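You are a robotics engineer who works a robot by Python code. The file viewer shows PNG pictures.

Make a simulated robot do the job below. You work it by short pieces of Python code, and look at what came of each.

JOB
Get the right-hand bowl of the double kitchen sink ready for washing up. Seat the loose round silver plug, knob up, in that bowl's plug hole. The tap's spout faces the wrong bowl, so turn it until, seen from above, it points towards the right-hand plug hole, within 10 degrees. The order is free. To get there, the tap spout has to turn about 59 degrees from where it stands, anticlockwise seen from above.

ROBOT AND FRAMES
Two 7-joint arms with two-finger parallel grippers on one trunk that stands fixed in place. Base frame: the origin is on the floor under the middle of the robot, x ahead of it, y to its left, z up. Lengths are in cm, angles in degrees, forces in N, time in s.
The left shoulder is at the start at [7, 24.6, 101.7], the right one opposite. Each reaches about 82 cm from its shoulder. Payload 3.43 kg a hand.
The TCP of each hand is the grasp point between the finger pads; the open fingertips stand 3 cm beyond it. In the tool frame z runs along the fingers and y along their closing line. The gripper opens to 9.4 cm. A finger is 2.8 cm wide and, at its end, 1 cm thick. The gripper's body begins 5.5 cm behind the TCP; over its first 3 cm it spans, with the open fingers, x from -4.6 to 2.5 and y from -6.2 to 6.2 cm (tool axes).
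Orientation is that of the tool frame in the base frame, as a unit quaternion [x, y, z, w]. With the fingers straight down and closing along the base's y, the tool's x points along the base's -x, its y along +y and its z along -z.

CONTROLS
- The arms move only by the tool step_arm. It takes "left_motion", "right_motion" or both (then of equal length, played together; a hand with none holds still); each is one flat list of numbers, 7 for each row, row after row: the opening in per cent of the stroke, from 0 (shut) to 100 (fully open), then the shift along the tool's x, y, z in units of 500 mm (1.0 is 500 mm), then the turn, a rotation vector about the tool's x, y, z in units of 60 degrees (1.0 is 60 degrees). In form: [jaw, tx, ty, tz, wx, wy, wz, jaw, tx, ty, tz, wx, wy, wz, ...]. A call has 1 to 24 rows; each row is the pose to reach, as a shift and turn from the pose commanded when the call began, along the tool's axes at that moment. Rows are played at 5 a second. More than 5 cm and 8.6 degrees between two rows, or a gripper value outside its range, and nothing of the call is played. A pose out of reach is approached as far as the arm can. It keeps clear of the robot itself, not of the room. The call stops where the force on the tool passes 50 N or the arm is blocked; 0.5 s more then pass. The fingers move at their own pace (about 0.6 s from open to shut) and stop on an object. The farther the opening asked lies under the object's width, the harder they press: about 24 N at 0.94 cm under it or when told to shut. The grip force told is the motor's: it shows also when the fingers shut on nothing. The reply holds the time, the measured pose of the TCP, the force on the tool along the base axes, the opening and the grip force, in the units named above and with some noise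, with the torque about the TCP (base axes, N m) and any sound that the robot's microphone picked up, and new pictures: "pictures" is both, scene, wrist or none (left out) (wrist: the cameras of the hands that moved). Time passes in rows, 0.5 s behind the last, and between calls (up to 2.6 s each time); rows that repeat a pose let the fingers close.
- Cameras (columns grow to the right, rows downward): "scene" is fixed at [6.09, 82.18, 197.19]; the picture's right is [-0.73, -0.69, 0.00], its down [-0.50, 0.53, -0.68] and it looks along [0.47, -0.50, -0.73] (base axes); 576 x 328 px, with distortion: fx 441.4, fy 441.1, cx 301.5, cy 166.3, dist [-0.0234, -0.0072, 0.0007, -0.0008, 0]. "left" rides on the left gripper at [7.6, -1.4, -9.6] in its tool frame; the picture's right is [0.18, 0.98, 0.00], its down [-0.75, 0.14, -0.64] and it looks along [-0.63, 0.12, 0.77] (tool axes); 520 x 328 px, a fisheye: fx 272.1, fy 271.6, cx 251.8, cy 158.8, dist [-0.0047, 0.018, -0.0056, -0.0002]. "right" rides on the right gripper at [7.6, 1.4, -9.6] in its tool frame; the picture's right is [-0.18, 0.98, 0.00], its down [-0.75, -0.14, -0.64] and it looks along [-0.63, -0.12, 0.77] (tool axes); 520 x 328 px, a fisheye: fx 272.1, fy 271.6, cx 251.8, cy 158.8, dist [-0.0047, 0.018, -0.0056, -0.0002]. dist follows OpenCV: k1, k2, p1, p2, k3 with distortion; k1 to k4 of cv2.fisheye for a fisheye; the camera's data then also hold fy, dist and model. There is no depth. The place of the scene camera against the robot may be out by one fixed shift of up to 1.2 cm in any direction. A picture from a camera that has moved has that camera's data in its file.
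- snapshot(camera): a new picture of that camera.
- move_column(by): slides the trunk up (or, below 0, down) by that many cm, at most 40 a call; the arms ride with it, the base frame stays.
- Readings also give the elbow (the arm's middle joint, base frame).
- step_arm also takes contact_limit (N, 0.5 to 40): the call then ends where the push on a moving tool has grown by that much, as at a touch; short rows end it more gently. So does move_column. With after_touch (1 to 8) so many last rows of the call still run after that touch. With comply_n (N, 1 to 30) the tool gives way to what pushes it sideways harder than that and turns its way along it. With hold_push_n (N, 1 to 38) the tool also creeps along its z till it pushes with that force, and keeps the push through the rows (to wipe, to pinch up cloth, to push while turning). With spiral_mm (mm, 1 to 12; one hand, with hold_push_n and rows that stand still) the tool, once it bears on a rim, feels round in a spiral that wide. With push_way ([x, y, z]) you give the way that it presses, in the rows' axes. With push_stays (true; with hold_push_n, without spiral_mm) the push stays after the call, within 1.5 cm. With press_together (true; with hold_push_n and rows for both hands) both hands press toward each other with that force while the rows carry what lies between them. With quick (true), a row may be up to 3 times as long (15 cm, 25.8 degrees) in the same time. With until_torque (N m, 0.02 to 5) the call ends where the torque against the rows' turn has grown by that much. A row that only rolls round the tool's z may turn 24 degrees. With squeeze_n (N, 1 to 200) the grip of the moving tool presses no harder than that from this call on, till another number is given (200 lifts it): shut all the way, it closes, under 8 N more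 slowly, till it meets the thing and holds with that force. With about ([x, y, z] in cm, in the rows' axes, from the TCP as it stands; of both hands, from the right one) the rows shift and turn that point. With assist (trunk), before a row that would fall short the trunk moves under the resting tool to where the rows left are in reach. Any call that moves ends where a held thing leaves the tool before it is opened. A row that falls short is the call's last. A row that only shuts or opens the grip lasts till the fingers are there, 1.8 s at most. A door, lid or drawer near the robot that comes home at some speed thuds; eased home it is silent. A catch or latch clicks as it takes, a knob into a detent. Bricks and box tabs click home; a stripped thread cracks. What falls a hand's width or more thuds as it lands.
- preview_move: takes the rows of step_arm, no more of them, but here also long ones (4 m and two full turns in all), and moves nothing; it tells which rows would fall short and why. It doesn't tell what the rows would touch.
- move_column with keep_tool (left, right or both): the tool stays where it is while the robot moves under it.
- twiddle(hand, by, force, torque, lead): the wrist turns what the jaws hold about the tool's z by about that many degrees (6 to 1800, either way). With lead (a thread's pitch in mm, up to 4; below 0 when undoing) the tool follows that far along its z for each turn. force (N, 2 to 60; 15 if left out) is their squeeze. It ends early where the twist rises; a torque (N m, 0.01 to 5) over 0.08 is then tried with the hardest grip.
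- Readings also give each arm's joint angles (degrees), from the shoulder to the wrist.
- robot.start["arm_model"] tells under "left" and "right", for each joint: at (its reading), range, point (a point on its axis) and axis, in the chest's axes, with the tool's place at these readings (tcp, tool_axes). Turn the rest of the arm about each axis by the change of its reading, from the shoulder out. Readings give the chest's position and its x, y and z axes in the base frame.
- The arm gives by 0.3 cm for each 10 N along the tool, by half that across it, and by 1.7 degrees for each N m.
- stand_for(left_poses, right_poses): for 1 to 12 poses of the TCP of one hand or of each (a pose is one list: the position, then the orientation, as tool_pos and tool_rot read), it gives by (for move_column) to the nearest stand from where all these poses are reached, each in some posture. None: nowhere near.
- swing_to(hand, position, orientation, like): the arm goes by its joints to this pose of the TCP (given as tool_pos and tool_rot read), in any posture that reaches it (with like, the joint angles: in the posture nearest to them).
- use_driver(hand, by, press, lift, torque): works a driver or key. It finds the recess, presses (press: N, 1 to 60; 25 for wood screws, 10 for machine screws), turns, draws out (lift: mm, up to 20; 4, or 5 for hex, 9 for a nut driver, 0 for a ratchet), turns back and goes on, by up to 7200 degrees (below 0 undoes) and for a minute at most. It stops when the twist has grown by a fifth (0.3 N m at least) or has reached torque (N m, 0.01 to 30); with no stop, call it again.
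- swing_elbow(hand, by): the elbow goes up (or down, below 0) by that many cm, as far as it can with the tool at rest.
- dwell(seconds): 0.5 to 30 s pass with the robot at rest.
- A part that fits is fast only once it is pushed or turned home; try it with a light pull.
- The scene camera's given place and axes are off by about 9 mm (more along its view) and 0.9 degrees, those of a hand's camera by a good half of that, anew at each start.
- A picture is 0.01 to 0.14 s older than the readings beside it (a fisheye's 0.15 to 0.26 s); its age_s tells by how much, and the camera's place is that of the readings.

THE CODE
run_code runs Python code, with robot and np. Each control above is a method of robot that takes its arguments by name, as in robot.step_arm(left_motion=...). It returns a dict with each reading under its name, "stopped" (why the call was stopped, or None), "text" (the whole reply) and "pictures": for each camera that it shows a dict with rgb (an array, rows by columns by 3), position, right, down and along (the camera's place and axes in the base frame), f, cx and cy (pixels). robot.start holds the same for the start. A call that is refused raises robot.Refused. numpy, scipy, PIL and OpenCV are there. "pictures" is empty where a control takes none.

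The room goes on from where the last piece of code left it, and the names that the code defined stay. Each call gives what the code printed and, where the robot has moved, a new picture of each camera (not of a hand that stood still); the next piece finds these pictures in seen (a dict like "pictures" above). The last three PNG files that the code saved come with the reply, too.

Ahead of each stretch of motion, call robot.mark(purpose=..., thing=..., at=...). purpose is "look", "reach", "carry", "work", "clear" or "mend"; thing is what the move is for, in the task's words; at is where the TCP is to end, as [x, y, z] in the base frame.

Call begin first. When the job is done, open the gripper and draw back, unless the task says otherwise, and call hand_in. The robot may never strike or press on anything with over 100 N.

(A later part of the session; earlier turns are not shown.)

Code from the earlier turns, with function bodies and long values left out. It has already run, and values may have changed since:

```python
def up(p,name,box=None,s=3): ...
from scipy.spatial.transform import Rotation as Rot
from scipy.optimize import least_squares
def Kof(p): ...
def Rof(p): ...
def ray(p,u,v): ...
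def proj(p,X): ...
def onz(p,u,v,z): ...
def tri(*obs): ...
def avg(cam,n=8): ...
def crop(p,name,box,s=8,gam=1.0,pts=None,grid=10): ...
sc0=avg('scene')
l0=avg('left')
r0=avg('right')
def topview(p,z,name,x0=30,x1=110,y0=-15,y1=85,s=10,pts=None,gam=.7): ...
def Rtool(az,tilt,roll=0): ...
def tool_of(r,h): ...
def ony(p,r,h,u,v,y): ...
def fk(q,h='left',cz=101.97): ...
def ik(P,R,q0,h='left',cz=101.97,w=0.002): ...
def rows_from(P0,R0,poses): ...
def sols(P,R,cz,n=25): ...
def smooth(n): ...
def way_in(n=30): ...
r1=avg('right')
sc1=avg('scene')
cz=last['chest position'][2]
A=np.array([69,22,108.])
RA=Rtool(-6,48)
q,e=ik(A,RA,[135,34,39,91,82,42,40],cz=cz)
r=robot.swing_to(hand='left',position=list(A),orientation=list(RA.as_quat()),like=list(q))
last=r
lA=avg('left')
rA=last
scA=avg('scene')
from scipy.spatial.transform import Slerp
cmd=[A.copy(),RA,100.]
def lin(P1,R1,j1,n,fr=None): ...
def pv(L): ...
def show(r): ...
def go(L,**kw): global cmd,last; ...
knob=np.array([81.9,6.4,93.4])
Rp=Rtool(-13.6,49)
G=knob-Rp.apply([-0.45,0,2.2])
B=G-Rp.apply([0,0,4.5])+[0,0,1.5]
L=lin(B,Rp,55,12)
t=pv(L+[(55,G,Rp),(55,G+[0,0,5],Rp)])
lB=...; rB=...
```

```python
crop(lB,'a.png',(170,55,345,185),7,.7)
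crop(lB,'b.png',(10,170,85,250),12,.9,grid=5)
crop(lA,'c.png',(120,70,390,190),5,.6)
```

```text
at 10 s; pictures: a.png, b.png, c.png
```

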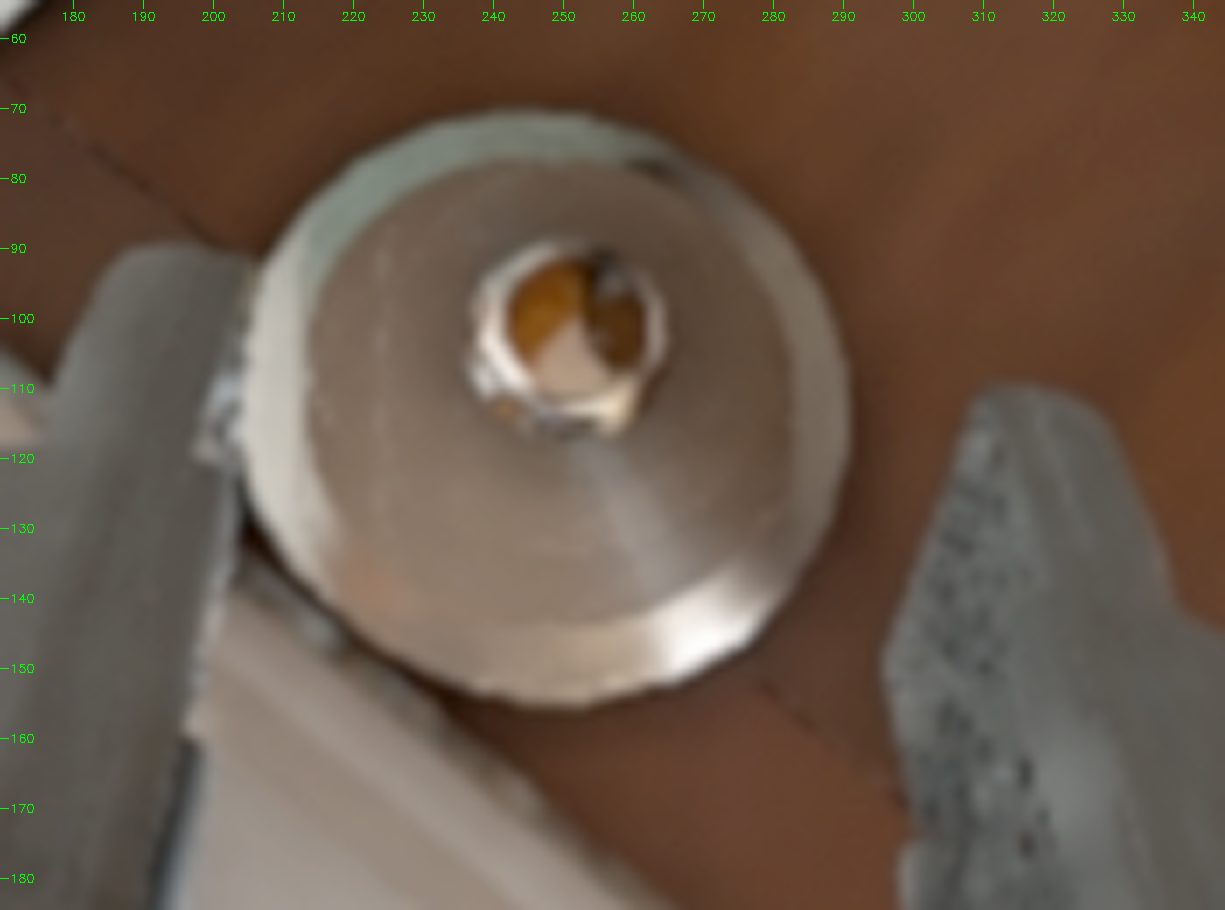

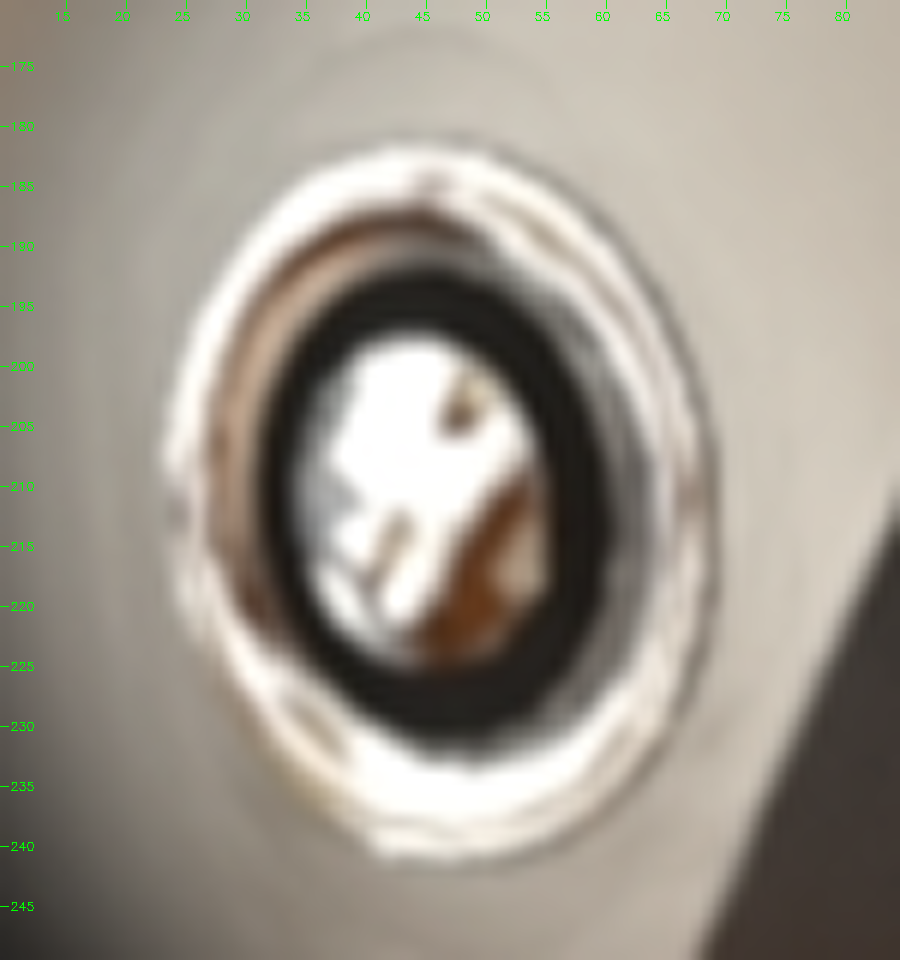

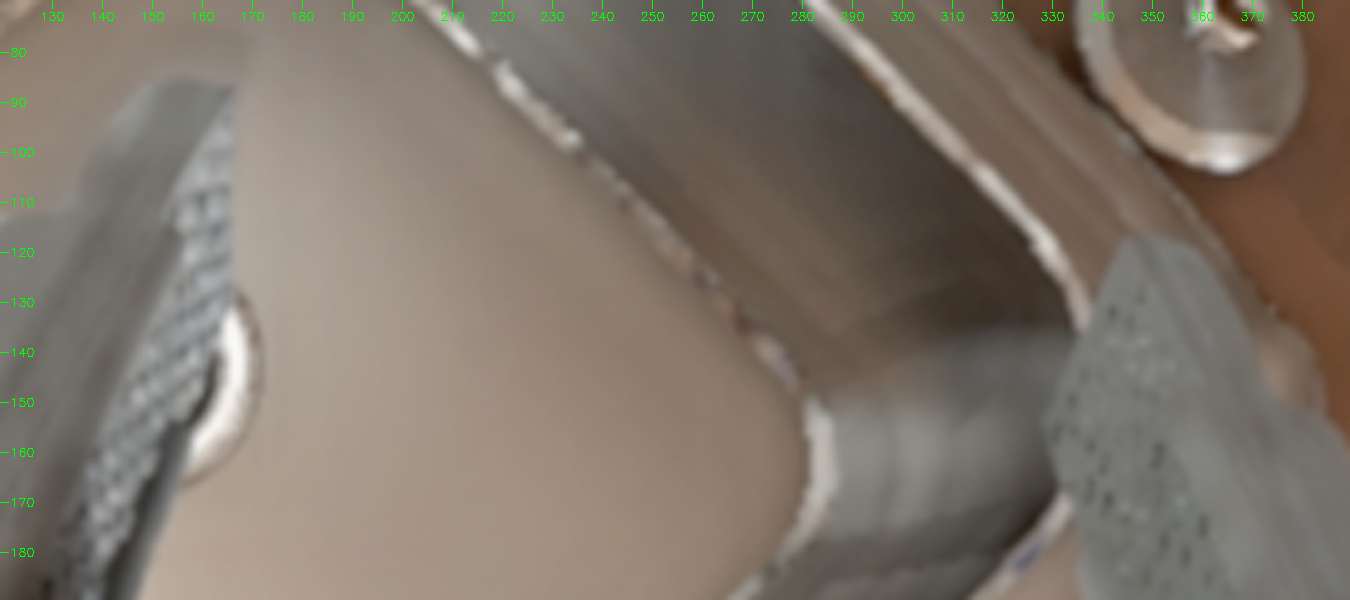

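```python
views={'l0':(l0,'L'),'lA':(lA,'L'),'lB':(lB,'L'),'r0':(r0,'R'),'r1':(r1,'R'),'sc':(sc0,'S')}
def corr(p,c):
    q=dict(p);R=Rof(p);q['position']=np.array(p['position'])+R@c[:3]
    R2=R@Rot.from_rotvec(np.radians(c[3:])).as_matrix();q['right'],q['down'],q['along']=R2.T;return q
def Z(pts,box,s): return [(box[0]+x/s-.5,box[1]+y/s-.5) for x,y in pts]
points={
 'holeL':([48,62.7,75],[('l0',295,70),('r0',488.5,46.5),('lA',23,276.5)]),
 'holeR':([74.7,35.7,74.5],[('l0',181.5,139),('sc',244.7,244),('lB',45.2,211.5)]),
 'corner':([69.6,-3.9,91],[('l0',35.5,142),('r0',257.5,187),('lA',424,171.5),('sc',339.3,152.7)]),
 'knob':([81.9,6.5,93.4],[('lA',367,71),('lB',251.8,101.3),('r1',301.7,186),('sc',292,146)]),
 'p1':([85,59,91],[('sc',154,238.5),('l0',253,219),('r1',459.5,163)]),
 'p2':([83,56,91],[('sc',168,239),('l0',243.5,210),('r1',456,157.5)]),
 'p3':([70,75,91],[('sc',137.5,311),('l0',323,187)]),
 'p4':([68,72,91],[('sc',154,310.5),('l0',316,177)]),
 'tip':([57,57,100],[('sc',221,281),('l0',266.5,158),('r1',496,101)]),
 'cap':([76,66,101],[('sc',145,256),('l0',285.5,227),('r1',499.5,157)]),
 'red':([95,-15,92],[('sc',312.5,90),('lA',470,26),('l0',23,202)]),
}
circles={
 'plug':([81.9,6.5,91,3.3],{'lA':Z([(350,130),(140,370),(565,840),(788,540),(200,205),(220,630),(720,745),(680,275),(380,785)],(325,45),14),
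    'lB':Z([(530,109),(851,410),(555,708),(243,410),(330,185),(760,200),(760,628),(330,605)],(170,55),7),
    'r1':Z([(155,370),(602,350),(390,186),(370,532)],(280,160),18),'sc':Z([(314,375),(678,375),(500,508)],(265,130),18)}),
 'plugtop':([81.9,6.5,91.5,2.6],{'lA':Z([(235,370),(270,235),(290,570),(440,700),(560,718)],(325,45),14),
    'lB':Z([(540,158),(308,380),(560,625),(793,400),(370,225),(720,570),(720,225)],(170,55),7)}),
 'ring':([74.7,35.7,74.5,4.4],{'lB':Z([(420,138),(719,540),(450,868),(162,480),(610,230),(650,760),(260,750),(250,230)],(10,170),12),
    'lA':Z([(238,292),(263,370),(240,440),(190,484)],(120,70),5),
    'l0':Z([(125,265),(335,290),(230,362),(225,190)],(150,100),7),'sc':Z([(890,245),(1112,225),(1005,140),(990,330)],(120,215),8)}),
}
# fingertip corners in the left camera: (view, tool point, pixel)
fing=[('lA',rA,[1.4,-4.7,3],(167,87)),('lA',rA,[1.4,4.7,3],(345,116.5)),('lA',rA,[-1.4,4.7,3],(328,155)),
      ('lB',rB,[1.4,-2.66,3],(206.5,91.5)),('lB',rB,[1.4,2.66,3],(309,109.5)),('lB',rB,[-1.4,2.66,3],(295.5,149))]
def bundle(verbose=True):
    x0=np.r_[np.zeros(18),np.concatenate([v[0] for v in points.values()]),np.concatenate([v[0] for v in circles.values()])].astype(float)
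    def f(x,rep=False):
        C={'L':x[:6],'R':x[6:12],'S':x[12:18]};V={k:corr(p,C[c]) for k,(p,c) in views.items()}
        res=[x[:3]/.3,x[3:6]/.3,x[6:9]/.3,x[9:12]/.3,x[12:15]/.8,x[15:18]/.55];i=18;out={}
        for k,(g,obs) in points.items():
            X=x[i:i+3];i+=3;e=np.concatenate([proj(V[v],X)[0]-(u,w) for v,u,w in obs]);res.append(e/.9);out[k]=X
            if rep:print(k,X.round(2),e.round(1))
        for k,(g,obs) in circles.items():
            X=x[i:i+4];i+=4;e=[]
            for v,ps in obs.items():
                for u,w in ps:
                    Q=onz(V[v],u,w,X[2]);d=Q-X[:3];Qc=X[:3]+d/np.linalg.norm(d)*X[3]
                    e.append((np.linalg.norm(d)-X[3])*V[v]['f']/np.linalg.norm(Q-V[v]['position']))
            res.append(np.array(e)/1.);out[k]=X
            if rep:print(k,X.round(2),np.round(e,1))
        for v,rr,tp,uv in fing:
            P,R=tool_of(rr,'left');e=proj(V[v],P+R.apply(tp))[0]-uv;res.append(e/2.5)
            if rep:print('finger',e.round(1))
        if rep: print({k:c.round(2) for k,c in C.items()});return C,V,out
        return np.concatenate(res)
    s=least_squares(f,x0,loss='soft_l1',diff_step=None,x_scale=1.)
    return f(s.x,True)
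C,V,est=bundle()
```

```text
holeL [48.34 62.77 74.39] [-0.2 -0.2 -0.1 -0.  -0.3 -0.1]
holeR [75.36 35.63 74.46] [ 0.3  0.2  0.1 -0.2  0.1  0.1]
corner [70.1  -4.2  91.12] [ 0.5  0.3 -1.   0.8 -0.3  0.6 -0.5  0. ]
knob [81.96  6.3  93.95] [-0.1  0.1  0.2 -0.1  0.6 -0.4 -0.1 -0.3]
p1 [85.01 58.83 92.73] [-0.2  0.1 -0.4 -1.   0.5  0.9]
p2 [82.09 56.01 92.57] [ 0.4 -0.2  0.8 -0.1 -0.3  0.3]
p3 [69.77 73.87 92.71] [-0. -0.  0. -0.]
p4 [66.98 70.96 92.5 ] [ 0.   0.1 -0.1  0.1]
tip [ 57.18  56.18 100.21] [ 0.1 -0.1  0.2  0.9 -0.4 -1.5]
cap [ 75.61  65.08 101.67] [ 0.2 -0.6  1.   0.  -0.4 -0.1]
red [ 97.92 -21.58  93.32] [ 0.2  0.2 -0.  -0.2 -0.2  0. ]
plug [82.04  6.2  91.59  3.49] [ 0.3 -0.3  1.1  0.3 -0.   0.  -0.4  1.2  0.6  0.1 -1.2  0.7 -0.7  0.3
 -0.3 -0.4 -0.4  0.3 -0.3  1.   0.9 -0.2 -0.2 -0.1]
plugtop [82.04  6.25 91.98  2.7 ] [-0.4  0.8  0.2  0.1 -0.6 -0.2 -0.3  0.2 -0.5  0.1  0.4  0.3]
ring [75.39 35.71 74.46  4.56] [ 0.2  0.3  0.4  0.3  0.2  0.  -0.3 -0.3 -0.7 -0.  -0.  -0.3 -0.   0.4
  0.1  0.  -0.3 -0.   0.4 -0.3]
finger [-1.6  0.4]
finger [-2.5  0.1]
finger [-2.6  0.8]
finger [ 1.7 -1. ]
finger [ 0.4 -2. ]
finger [-0.6 -0.6]
{'L': array([-0.2 , -0.26,  0.27, -0.32,  0.17,  0.08]), 'R': array([-0.19,  0.06,  0.08, -0.23, -0.2 , -0.24]), 'S': array([ 0.22, -0.67,  1.19,  0.12,  0.03,  0.13])}
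at 10 s; pictures: none, as the robot has not moved
```

```python
h=np.array([np.cos(np.radians(-13.6)),np.sin(np.radians(-13.6)),0])
G=np.array([82.03,6.26,95.55])-1.15*h
L=lin(G,Rp,42,7);print(pv(L))
robot.mark(purpose='reach',thing='round silver plug',at=list(G))
go(L,contact_limit=4);rG=last;lG=avg('left')
pg=corr(lG,C['L'])
th=np.linspace(0,2*np.pi,24,endpoint=False)
def circ(c,r=None): 
    r=c[3] if r is None else r
    return np.c_[c[0]+r*np.cos(th),c[1]+r*np.sin(th),np.full(len(th),c[2])]
crop(pg,'a.png',(170,60,345,220),6,.7,pts=proj(pg,np.r_[circ(est['plug']),circ(est['knob'],.9)]))
```

```text
every row is in reach
clock: 12.7
left_tool_pos: [80.88, 6.52, 95.56]
left_tool_rot: [0.903, -0.108, 0.412, 0.051]
left_ft_force: [0.3, 0.3, -1.1]
left_wrist_torque: [-0.02, 0.04, -0.02]
left_opening: 4.12
left_finger_force: 0.0
left_joint angles: [91.0, -1.5, 58.5, 26.9, 93.1, 34.7, 13.6]
left_elbow: [35.84, 21.22, 113.58]
left joints allow a turn about the tool's z of: [180.0, -160.0]
chest position: [0.04, -0.01, 115.02]
err [-0.03 -0.01  0.01] [-0.19 -0.03 -0.12]
at 13 s; pictures: scene, left, a.png
```

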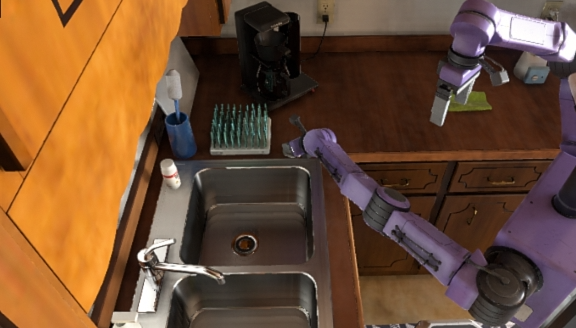

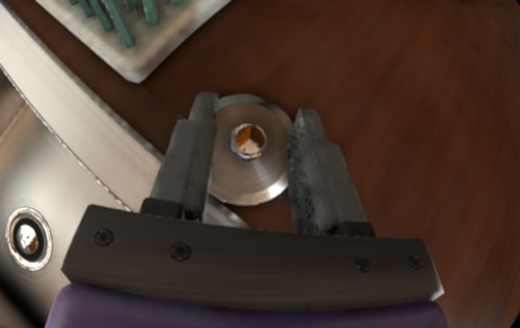

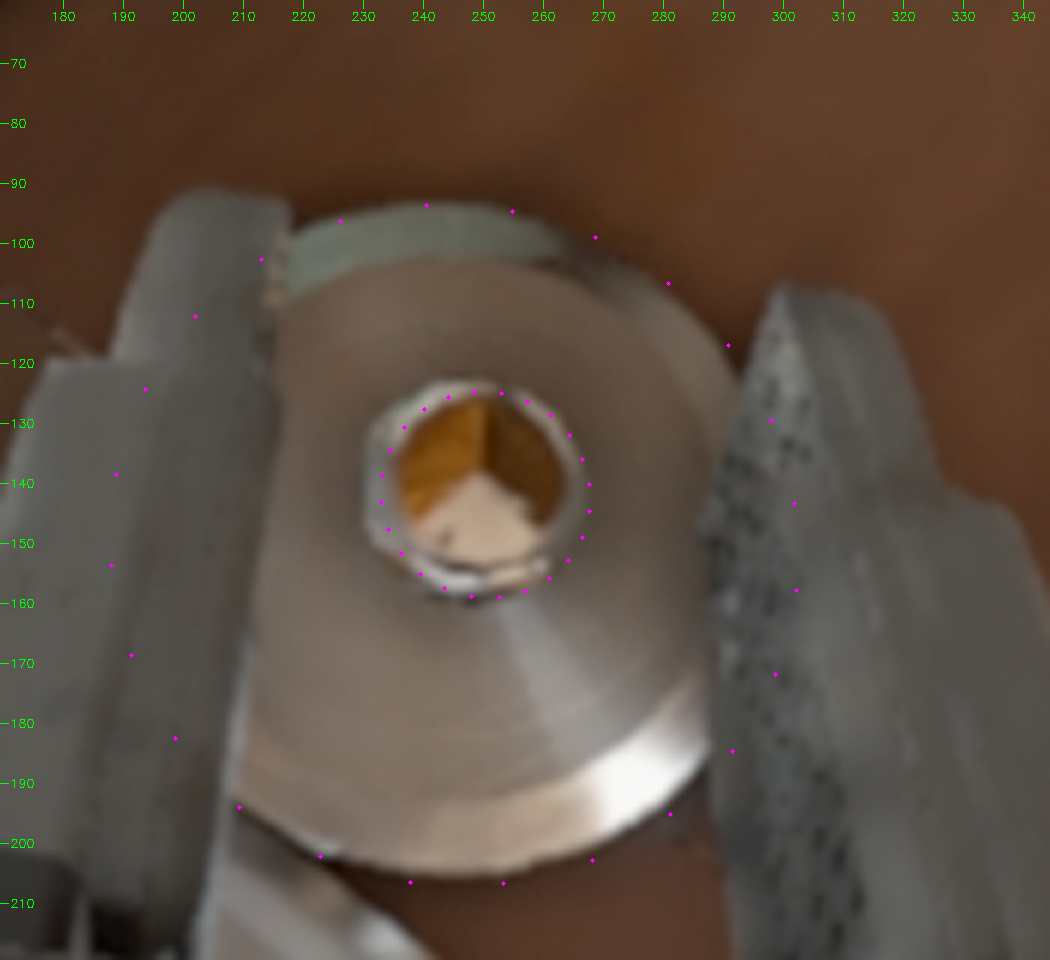

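```python
views['lG']=(lG,'L')
circles['plug'][1]['lG']=Z([(440,201),(310,228),(560,235),(700,335),(450,877),(300,838),(600,845),(700,762)],(170,60),6)
circles['plugtop'][1]['lG']=Z([(445,256),(300,297),(600,315),(460,802),(600,765),(320,770)],(170,60),6)
points['knob'][1].append(('lG',249,140.7))
C,V,est=bundle()
dz=np.clip(est['plugtop'][2]+0.5+3.02-G[2],-.3,0);print(dz)
G2=G+[0,0,dz]
go([(20,G2,Rp),(0,G2,Rp),(0,G2,Rp),(0,G2,Rp)]);rC=last;lC=avg('left')
crop(lC,'a.png',(170,60,345,220),6,.7)
```

```text
holeL [48.29 62.68 74.41] [-0.1 -0.2 -0.1 -0.  -0.3 -0.1]
holeR [75.33 35.6  74.47] [ 0.4  0.2  0.1 -0.2  0.1  0.1]
corner [70.18 -4.22 91.07] [ 0.8  0.1 -1.   0.9 -0.2  0.6 -0.5  0. ]
knob [82.03  6.3  93.85] [-0.2  0.1 -0.5 -0.5  0.6 -0.4 -0.2 -0.2  0.6  0.2]
p1 [84.97 58.81 92.67] [-0.2  0.1 -0.3 -1.   0.5  0.9]
p2 [82.05 55.99 92.51] [ 0.4 -0.2  0.9 -0.1 -0.3  0.3]
p3 [69.73 73.82 92.62] [-0. -0.  0. -0.]
p4 [66.94 70.9  92.42] [ 0.   0.2 -0.1  0.1]
tip [ 57.15  56.14 100.18] [ 0.1 -0.1  0.2  0.9 -0.4 -1.5]
cap [ 75.56  65.05 101.61] [ 0.2 -0.6  1.   0.  -0.5 -0.2]
red [ 98.09 -21.63  93.22] [ 0.2  0.1  0.1 -0.2  0.2 -0.2]
plug [82.12  6.2  91.46  3.47] [ 0.6 -0.4  1.3  0.8  0.  -0.1 -0.1  1.7  0.6  0.2 -0.2  1.5 -0.8  0.1
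  0.3  0.7 -0.1  0.4 -0.2  1.   1.  -0.2 -0.  -0.2  0.6  0.4 -1.7 -2.
 -0.1 -0.4 -0.1 -1.3]
plugtop [82.07  6.26 91.96  2.7 ] [-0.4  0.8  0.1 -0.1 -0.8 -0.5 -0.9  0.3 -0.2 -0.5  0.7  0.4  0.8  0.9
 -1.3 -0.3  0.   0.4]
ring [75.37 35.68 74.46  4.55] [ 0.1  0.4  0.5  0.3  0.2  0.1 -0.3 -0.3 -0.7 -0.2 -0.2 -0.5  0.2  0.2
  0.1  0.1 -0.2 -0.   0.4 -0.3]
finger [-2.4  0.3]
finger [-2.6  0.2]
finger [-2.8  1.1]
finger [ 1.  -1.2]
finger [ 0.1 -2. ]
finger [-0.9 -0.4]
{'L': array([-0.14, -0.25,  0.32, -0.26,  0.09, -0.03]), 'R': array([-0.19,  0.06,  0.09, -0.21, -0.22, -0.28]), 'S': array([ 0.22, -0.59,  1.35,  0.15,  0.01,  0.05])}
-0.07197733276215956
clock: 13.8
left_tool_pos: [80.97, 6.45, 95.5]
left_tool_rot: [0.903, -0.107, 0.412, 0.05]
left_ft_force: [0.8, 1.2, 2.1]
left_mean force: [0.56, 0.07, 1.3]
left_wrist_torque: [0.04, -0.03, -0.01]
left_opening: 1.9
left_finger_force: 24.0
left_joint angles: [90.4, -2.1, 59.1, 25.4, 93.5, 34.9, 12.3]
left_elbow: [35.87, 20.83, 113.47]
left joints allow a turn about the tool's z of: [180.0, -160.0]
chest position: [-0.0, 0.01, 115.02]
err [ 0.06 -0.08  0.02] [-0.13 -0.03  0.03]
at 14 s; pictures: scene, left, a.png
```

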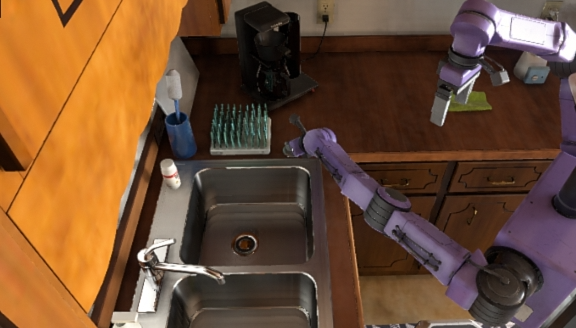

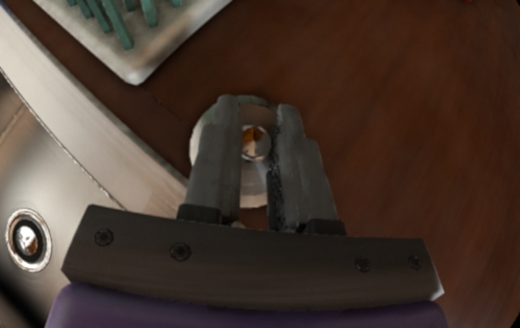

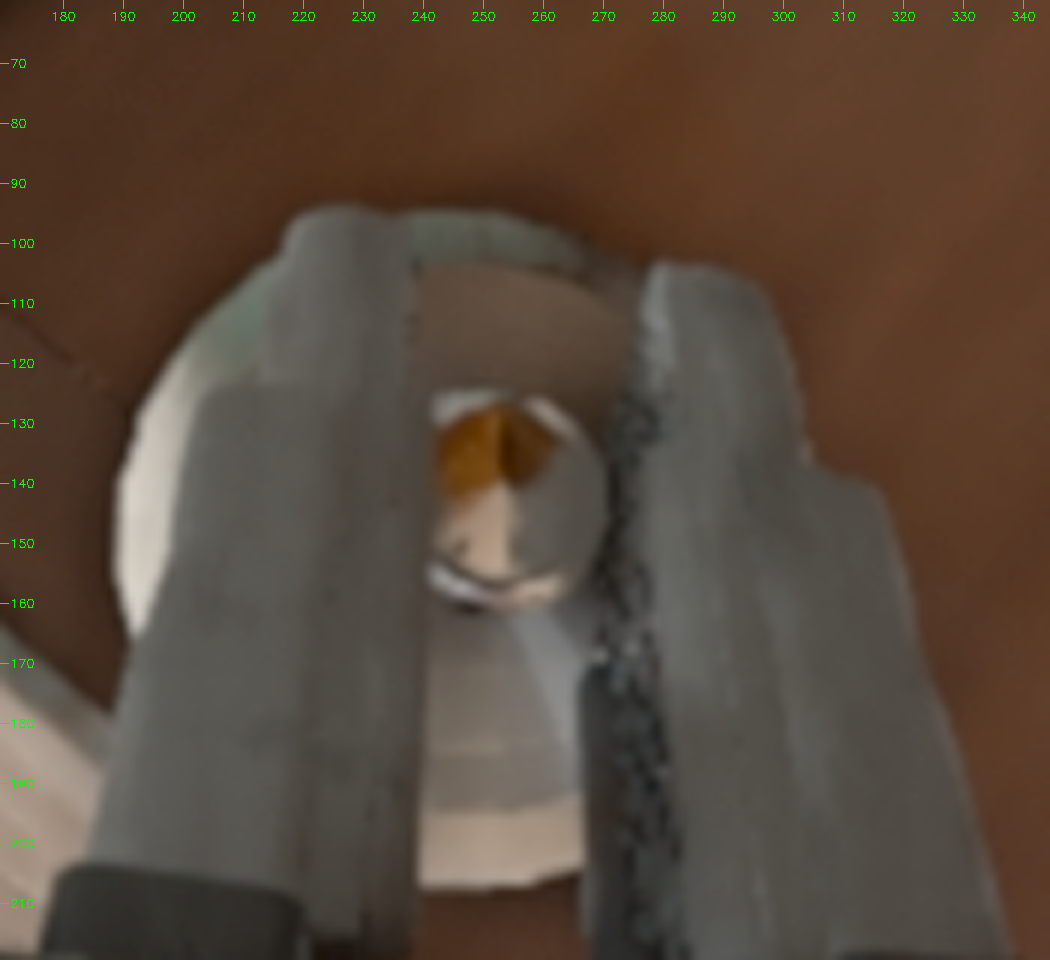

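```python
from scipy.interpolate import CubicSpline, PchipInterpolator
Pc,Rc=tool_of(rC,'left')
kn=onz(corr(lC,C['L']),252.3,143,93.85)
plug_t=Rc.inv().apply(np.array([kn[0],kn[1],91.5])-Pc);print(kn,plug_t,Rc.inv().apply(kn-Pc))
hole=np.array([75.36,35.66,74.46])
c0=np.array([47.8,33.6,91.5]);d1=np.array([np.cos(np.radians(43.5)),np.sin(np.radians(43.5)),0]);d2=np.array([d1[1],-d1[0],0])
rim=np.array([c0+d*s for d in (d1,d2) for s in np.arange(3,36,.5)]+[c0+[1.8,0,0]])
def clear(pts):
    a,b=pts[4],pts[5];ax=a+(b-a)*np.linspace(0,1,50)[:,None]
    D=np.linalg.norm(ax[:,None]-rim[None],axis=2);i=np.unravel_index(D.argmin(),D.shape);return D.min().round(1),ax[i[0]].round(0)
for az in [9,15,20]:
    Rs=Rtool(az,49);Ps=hole+[0,0,.3]-Rs.apply(plug_t)
    for g in [[88,18,20,45,40,15,80],[85,28,40,45,50,15,70],[75,33,60,45,50,20,55],[64,37,89,45,40,29,40]]:
        q,e=ik(Ps,Rs,g,cz=cz);pts=fk(q,cz=cz)[2];print(az,q.round(0),pts[3].round(0),clear(pts))
def path(keys,n):
    # keys: (pos, az, tilt, roll, jaw); smooth curve through them
    K=np.array([list(k[0])+list(k[1:]) for k in keys],float)
    s=np.r_[0,np.cumsum(np.linalg.norm(np.diff(K[:,:3],axis=0),axis=1))];s/=s[-1]
    f=PchipInterpolator(s,K)
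    return [(float(np.clip(v[6],0,100)),v[:3],Rtool(*v[3:6])) for v in f(np.minimum(smooth(n),1))]
Rs=Rtool(15,49);Ps=hole-Rs.apply(plug_t)
L=path([(G2,-13.6,49,0,0),(G2+[-.6,.5,3.5],-13,49,0,0),([77.5,18,100],-2,49,0,0),([74.8,32,96],12,49,0,0),(Ps+[0,0,10],15,49,0,0)],22)
t=pv(L);print(t,Ps)
if 'every row' in t:
    robot.mark(purpose='carry',thing='round silver plug',at=list(Ps))
    go(L);rD=last;lD=avg('left');up(lD,'a.png')
```

```text
[81.92088733  6.13980228 93.85      ] [-2.36860675  0.06987209  3.37420054] [-0.59329832  0.07488679  1.83447497]
9 [89. 26. 34. 52. 43. 16. 94.] [ 34.  36. 112.] (np.float64(6.3), array([55., 34., 96.]))
9 [85. 30. 47. 52. 42. 21. 81.] [ 33.  37. 110.] (np.float64(5.7), array([54., 35., 96.]))
9 [78. 34. 64. 52. 39. 26. 66.] [ 32.  39. 108.] (np.float64(4.8), array([54., 35., 95.]))
9 [66. 36. 91. 52. 31. 33. 49.] [ 30.  39. 104.] (np.float64(3.5), array([52., 36., 95.]))
15 [90. 23. 32. 52. 45. 22. 96.] [ 34.  34. 112.] (np.float64(6.5), array([56., 33., 95.]))
15 [86. 28. 45. 51. 41. 27. 85.] [ 33.  36. 111.] (np.float64(6.4), array([56., 33., 95.]))
15 [78. 32. 63. 51. 34. 32. 73.] [ 32.  38. 108.] (np.float64(5.6), array([53., 34., 96.]))
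15 [66. 35. 91. 51. 24. 39. 57.] [ 30.  39. 104.] (np.float64(4.0), array([52., 35., 95.]))
20 [90. 21. 30. 50. 49. 27. 96.] [ 35.  33. 112.] (np.float64(6.0), array([57., 31., 95.]))
20 [86. 25. 43. 50. 43. 31. 88.] [ 34.  35. 111.] (np.float64(6.0), array([57., 32., 95.]))
20 [79. 30. 62. 50. 33. 37. 76.] [ 33.  37. 108.] (np.float64(5.7), array([55., 32., 95.]))
20 [67. 33. 89. 50. 20. 44. 61.] [ 31.  38. 104.] (np.float64(4.3), array([51., 34., 96.]))
every row is in reach [74.38314202 35.4705886  78.46128494]
clock: 18.9
left_tool_pos: [74.41, 35.46, 88.42]
left_tool_rot: [0.902, 0.119, 0.412, -0.056]
left_ft_force: [0.5, 0.3, -0.2]
left_wrist_torque: [0.0, -0.01, 0.01]
left_opening: 1.91
left_finger_force: 23.6
left_joint angles: [103.6, 30.0, 34.7, 65.2, 51.7, 29.6, 80.3]
left_elbow: [32.79, 37.36, 118.68]
left joints allow a turn about the tool's z of: [360.0, -150.0]
chest position: [0.03, 0.02, 115.07]
err [ 0.03 -0.01 -0.04] [ 0.2  -0.07  0.11]
at 19 s; pictures: scene, left, a.png
```

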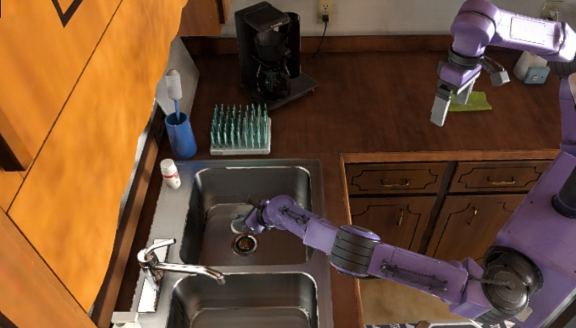

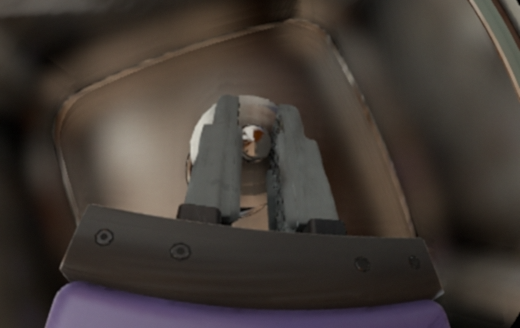

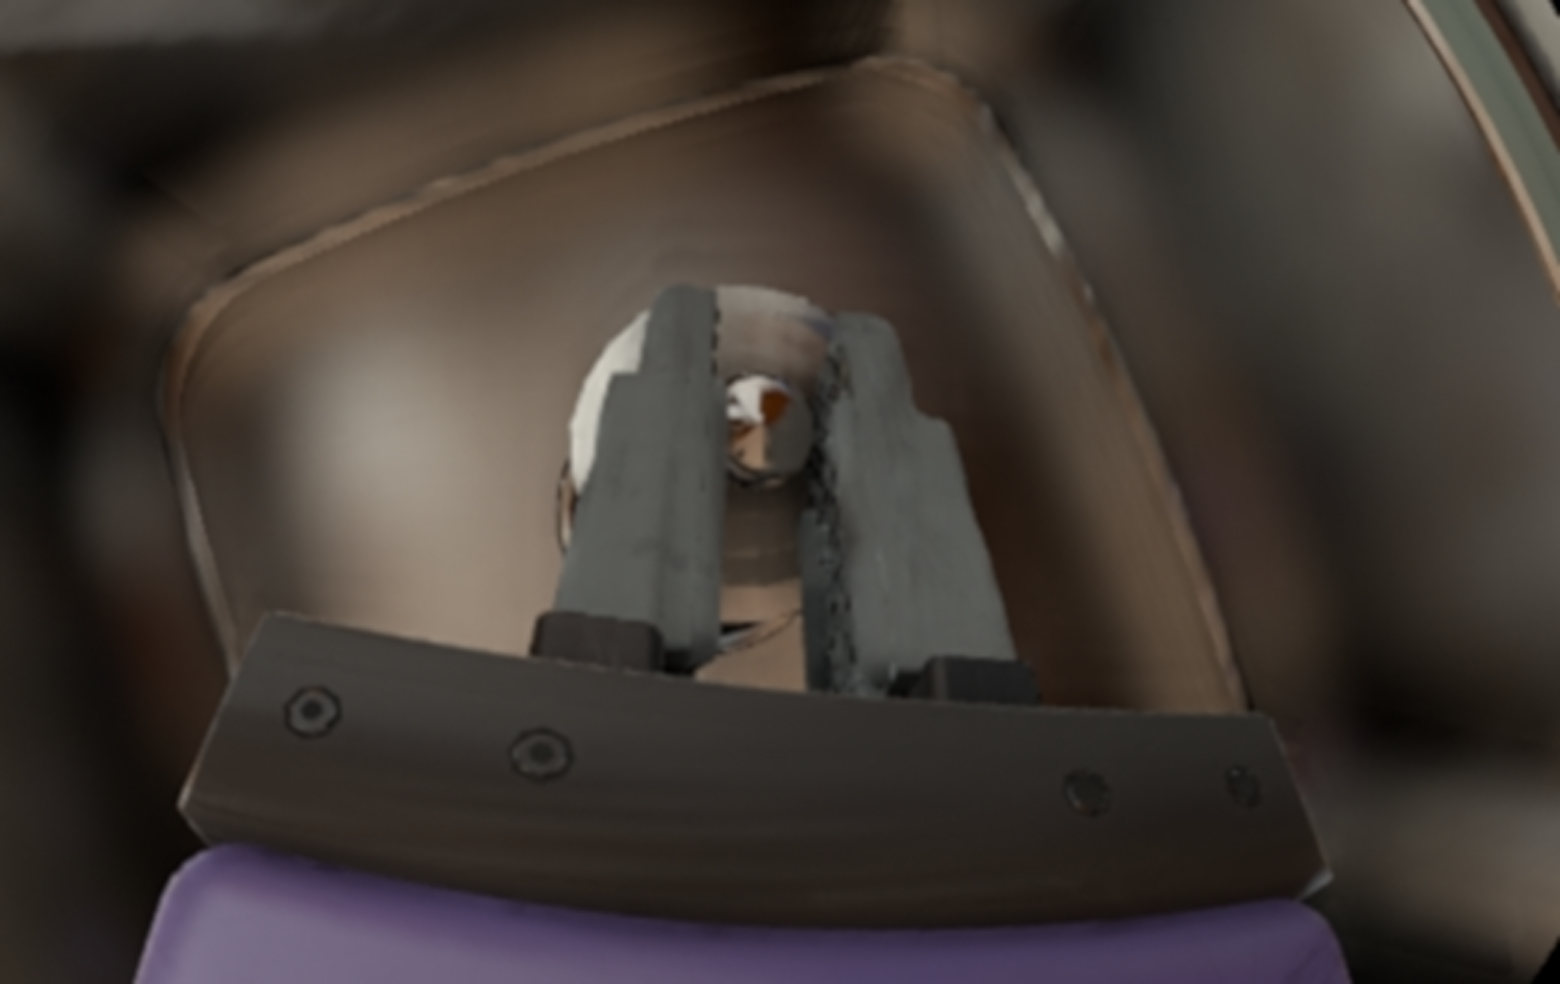

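```python
pd=corr(lD,C['L']);crop(pd,'a.png',(160,80,320,235),6,.7,pts=proj(pd,circ(est['ring'])))
go(lin(Ps+[0,0,3],Rs,0,7));rE=last;lE=avg('left')
pe=corr(lE,C['L']);crop(pe,'b.png',(160,80,320,235),6,.7,pts=proj(pe,circ(est['ring'])))
print(clear(fk(np.array(last['left_joint angles']),cz=cz)[2]))
crop(avg('scene'),'c.png',(200,180,380,300),7,.7)
```

```text
clock: 20.7
left_tool_pos: [74.27, 35.44, 81.47]
left_tool_rot: [0.902, 0.119, 0.412, -0.056]
left_ft_force: [0.2, -0.3, -0.3]
left_wrist_torque: [0.0, 0.02, 0.02]
left_opening: 1.91
left_finger_force: 24.1
left_joint angles: [92.0, 27.2, 37.6, 56.2, 43.7, 26.3, 88.8]
left_elbow: [33.72, 35.88, 112.96]
left joints allow a turn about the tool's z of: [360.0, -150.0]
chest position: [0.03, 0.02, 115.07]
err [-0.11 -0.03  0.01] [ 0.2  -0.07  0.11]
(np.float64(7.7), array([58., 32., 95.]))
at 21 s; pictures: scene, left, a.png, b.png, c.png
```

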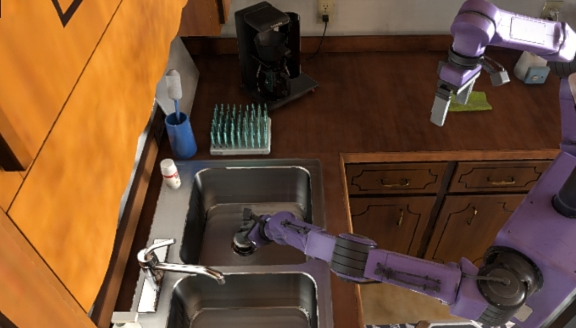

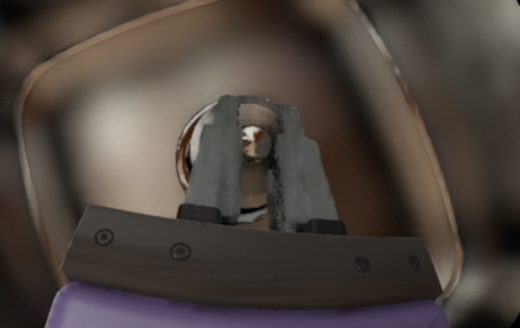

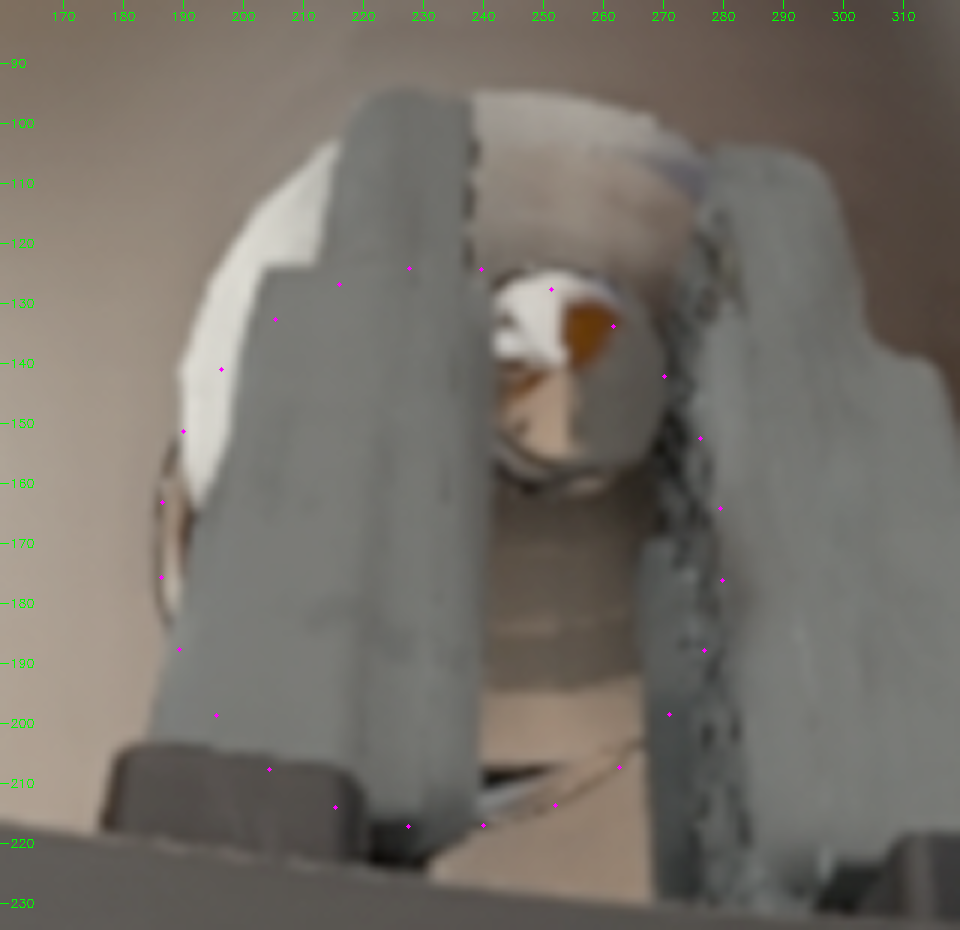

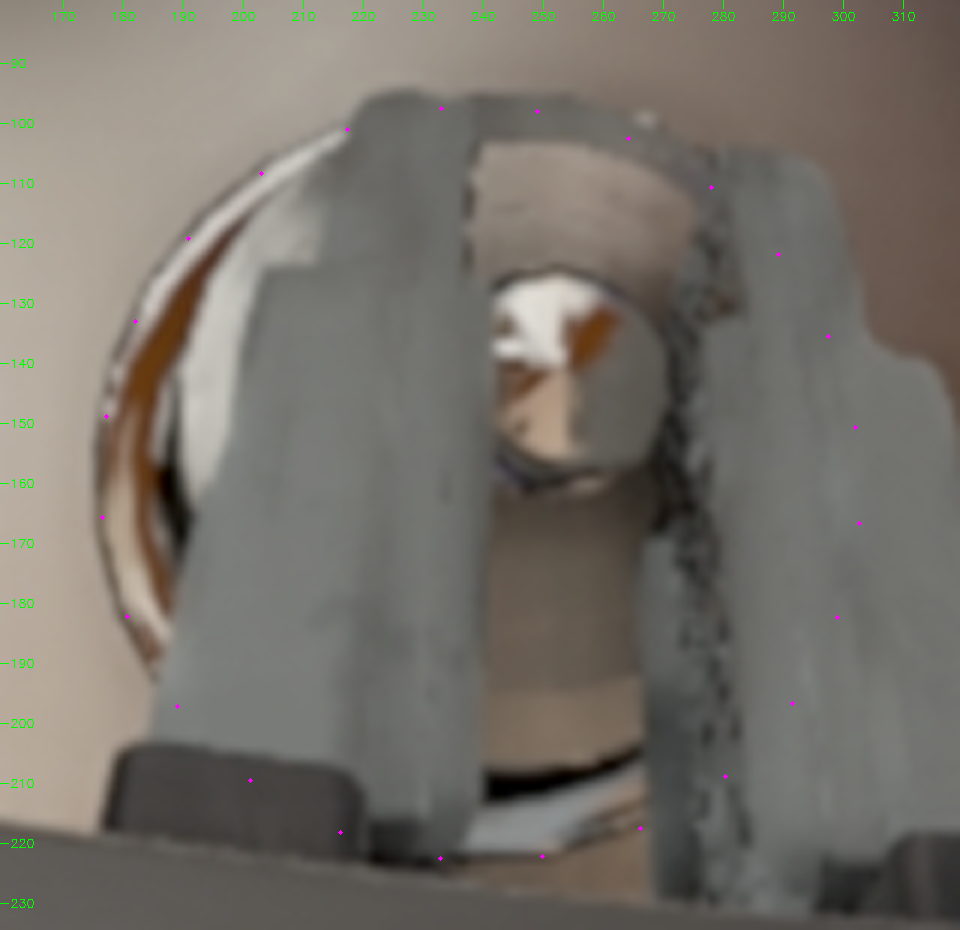

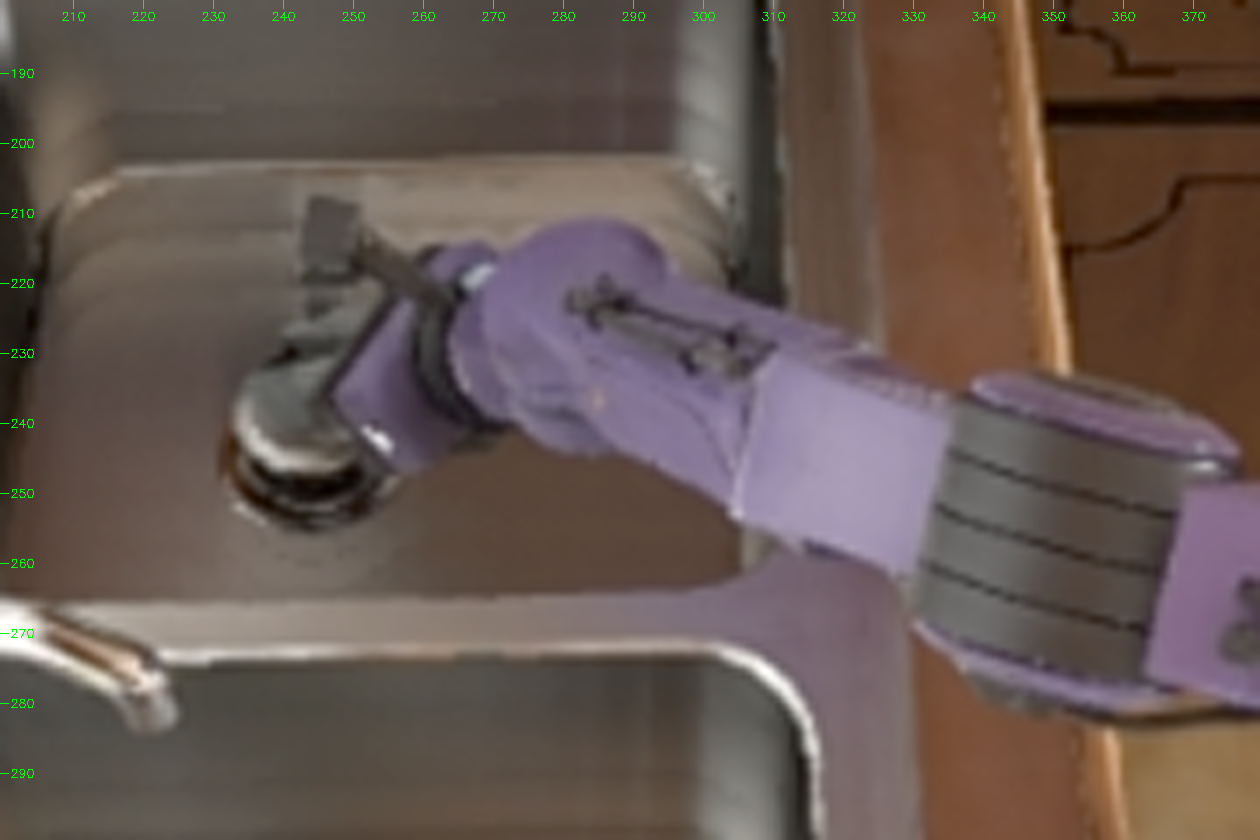

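```python
Pt=Ps+[.08,.07,0]
L=[(0,Pt+[0,0,z],Rs) for z in [2.5,2.0,1.6,1.3,1.05,.8,.6,.4,.2,0,-.2,-.4,-.6,-.8,-1.0]]
go(L,contact_limit=5);rF=last;lF=avg('left')
pf=corr(lF,C['L']);crop(pf,'b.png',(160,65,330,235),6,.7,pts=proj(pf,circ(est['ring'])))
print(clear(fk(np.array(last['left_joint angles']),cz=cz)[2]))
P,R=tool_of(last,'left');print('plug rim',P+R.apply(plug_t))
crop(avg('scene'),'c.png',(200,180,380,300),7,.7)
```

```text
clock: 23.8
left_tool_pos: [74.59, 35.53, 78.61]
left_tool_rot: [0.902, 0.118, 0.413, -0.054]
left_ft_force: [0.9, -0.2, 1.3]
left_wrist_torque: [-0.05, -0.05, 0.03]
left_opening: 1.91
left_finger_force: 24.5
left_joint angles: [86.1, 24.7, 39.0, 49.2, 43.3, 23.7, 90.2]
left_elbow: [33.83, 34.91, 110.58]
left joints allow a turn about the tool's z of: [360.0, -140.0]
chest position: [-0.02, -0.0, 115.06]
stopped in row 13 (left hand): the force on the tool changed by as much as was asked; the commanded pose now lies on the row's line, as far along as the tool got
err [ 0.13 -0.01  1.15] [ 0.05 -0.2  -0.1 ]
(np.float64(6.1), array([55., 33., 95.]))
plug rim [75.58091722 35.72123368 74.61226038]
at 24 s; pictures: scene, left, b.png, c.png
```

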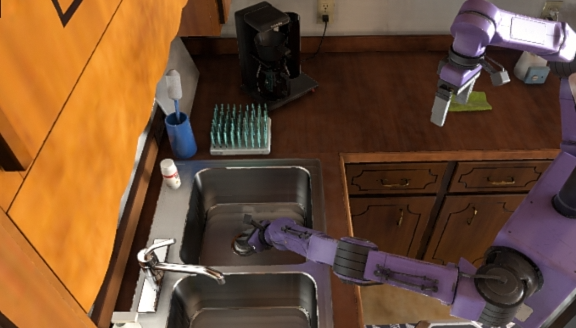

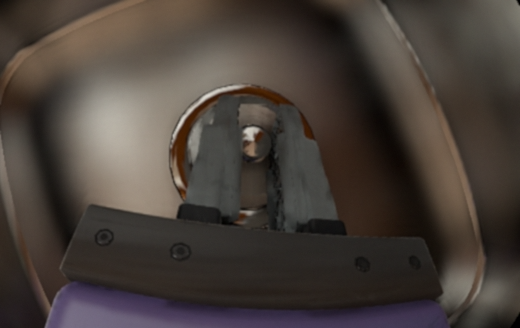

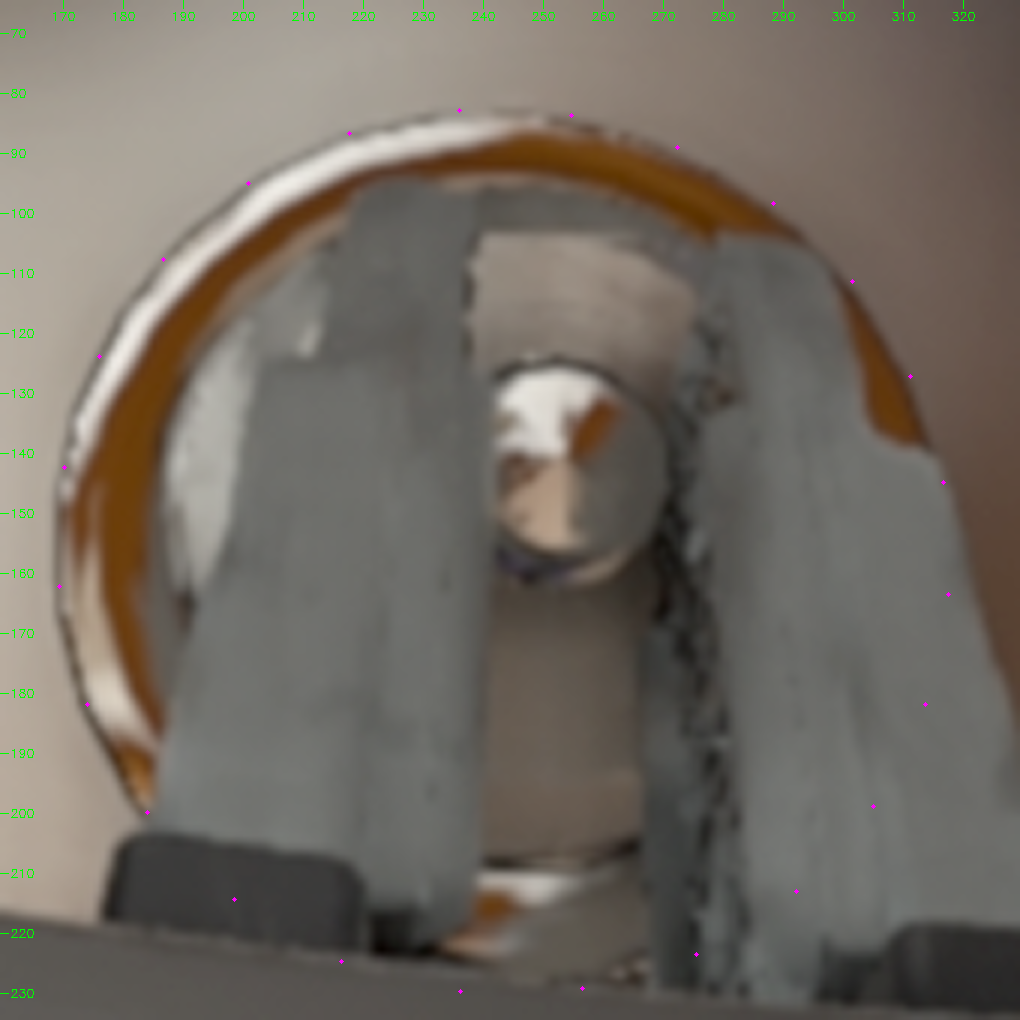

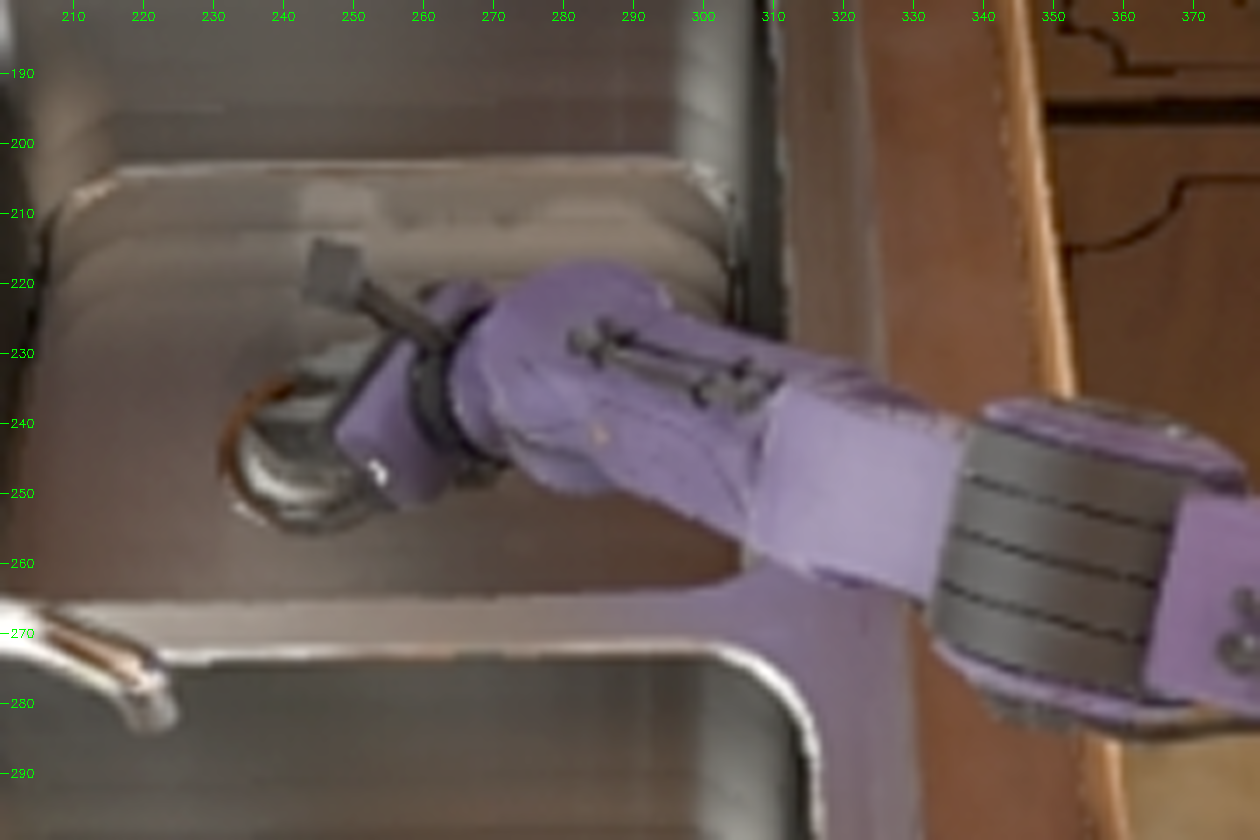

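```python
robot.mark(purpose='work',thing='round silver plug',at=list(Ps))
Pn=cmd[0]+[-.12,-.04,0]
L=[(0,Pn,cmd[1])]*8
go(L,hold_push_n=12,push_way=[float(v) for v in cmd[1].inv().apply([0,0,-1])]);rH=last;lH=avg('left')
P,R=tool_of(last,'left');print('plug rim',P+R.apply(plug_t));cmd=[P,R,0]
ph=corr(lH,C['L']);crop(ph,'b.png',(160,65,330,235),6,.7,pts=proj(ph,circ(est['ring'])))
```

```text
clock: 25.6
left_tool_pos: [74.34, 35.44, 78.47]
left_tool_rot: [0.9, 0.119, 0.416, -0.055]
left_ft_force: [1.2, 0.9, 11.5]
left_mean force: [3.04, 0.88, 10.29]
left_wrist_torque: [0.01, -0.16, 0.04]
left_opening: 1.91
left_finger_force: 24.1
left_joint angles: [85.6, 24.8, 39.5, 48.9, 41.5, 23.8, 91.5]
left_elbow: [33.68, 34.78, 110.03]
left joints allow a turn about the tool's z of: [360.0, -140.0]
chest position: [-0.22, -0.13, 115.13]
err [-0.13 -0.05 -0.14] [ 0.11 -0.4   0.16]
plug rim [75.35805761 35.64161443 74.47959655]
at 26 s; pictures: scene, b.png
```

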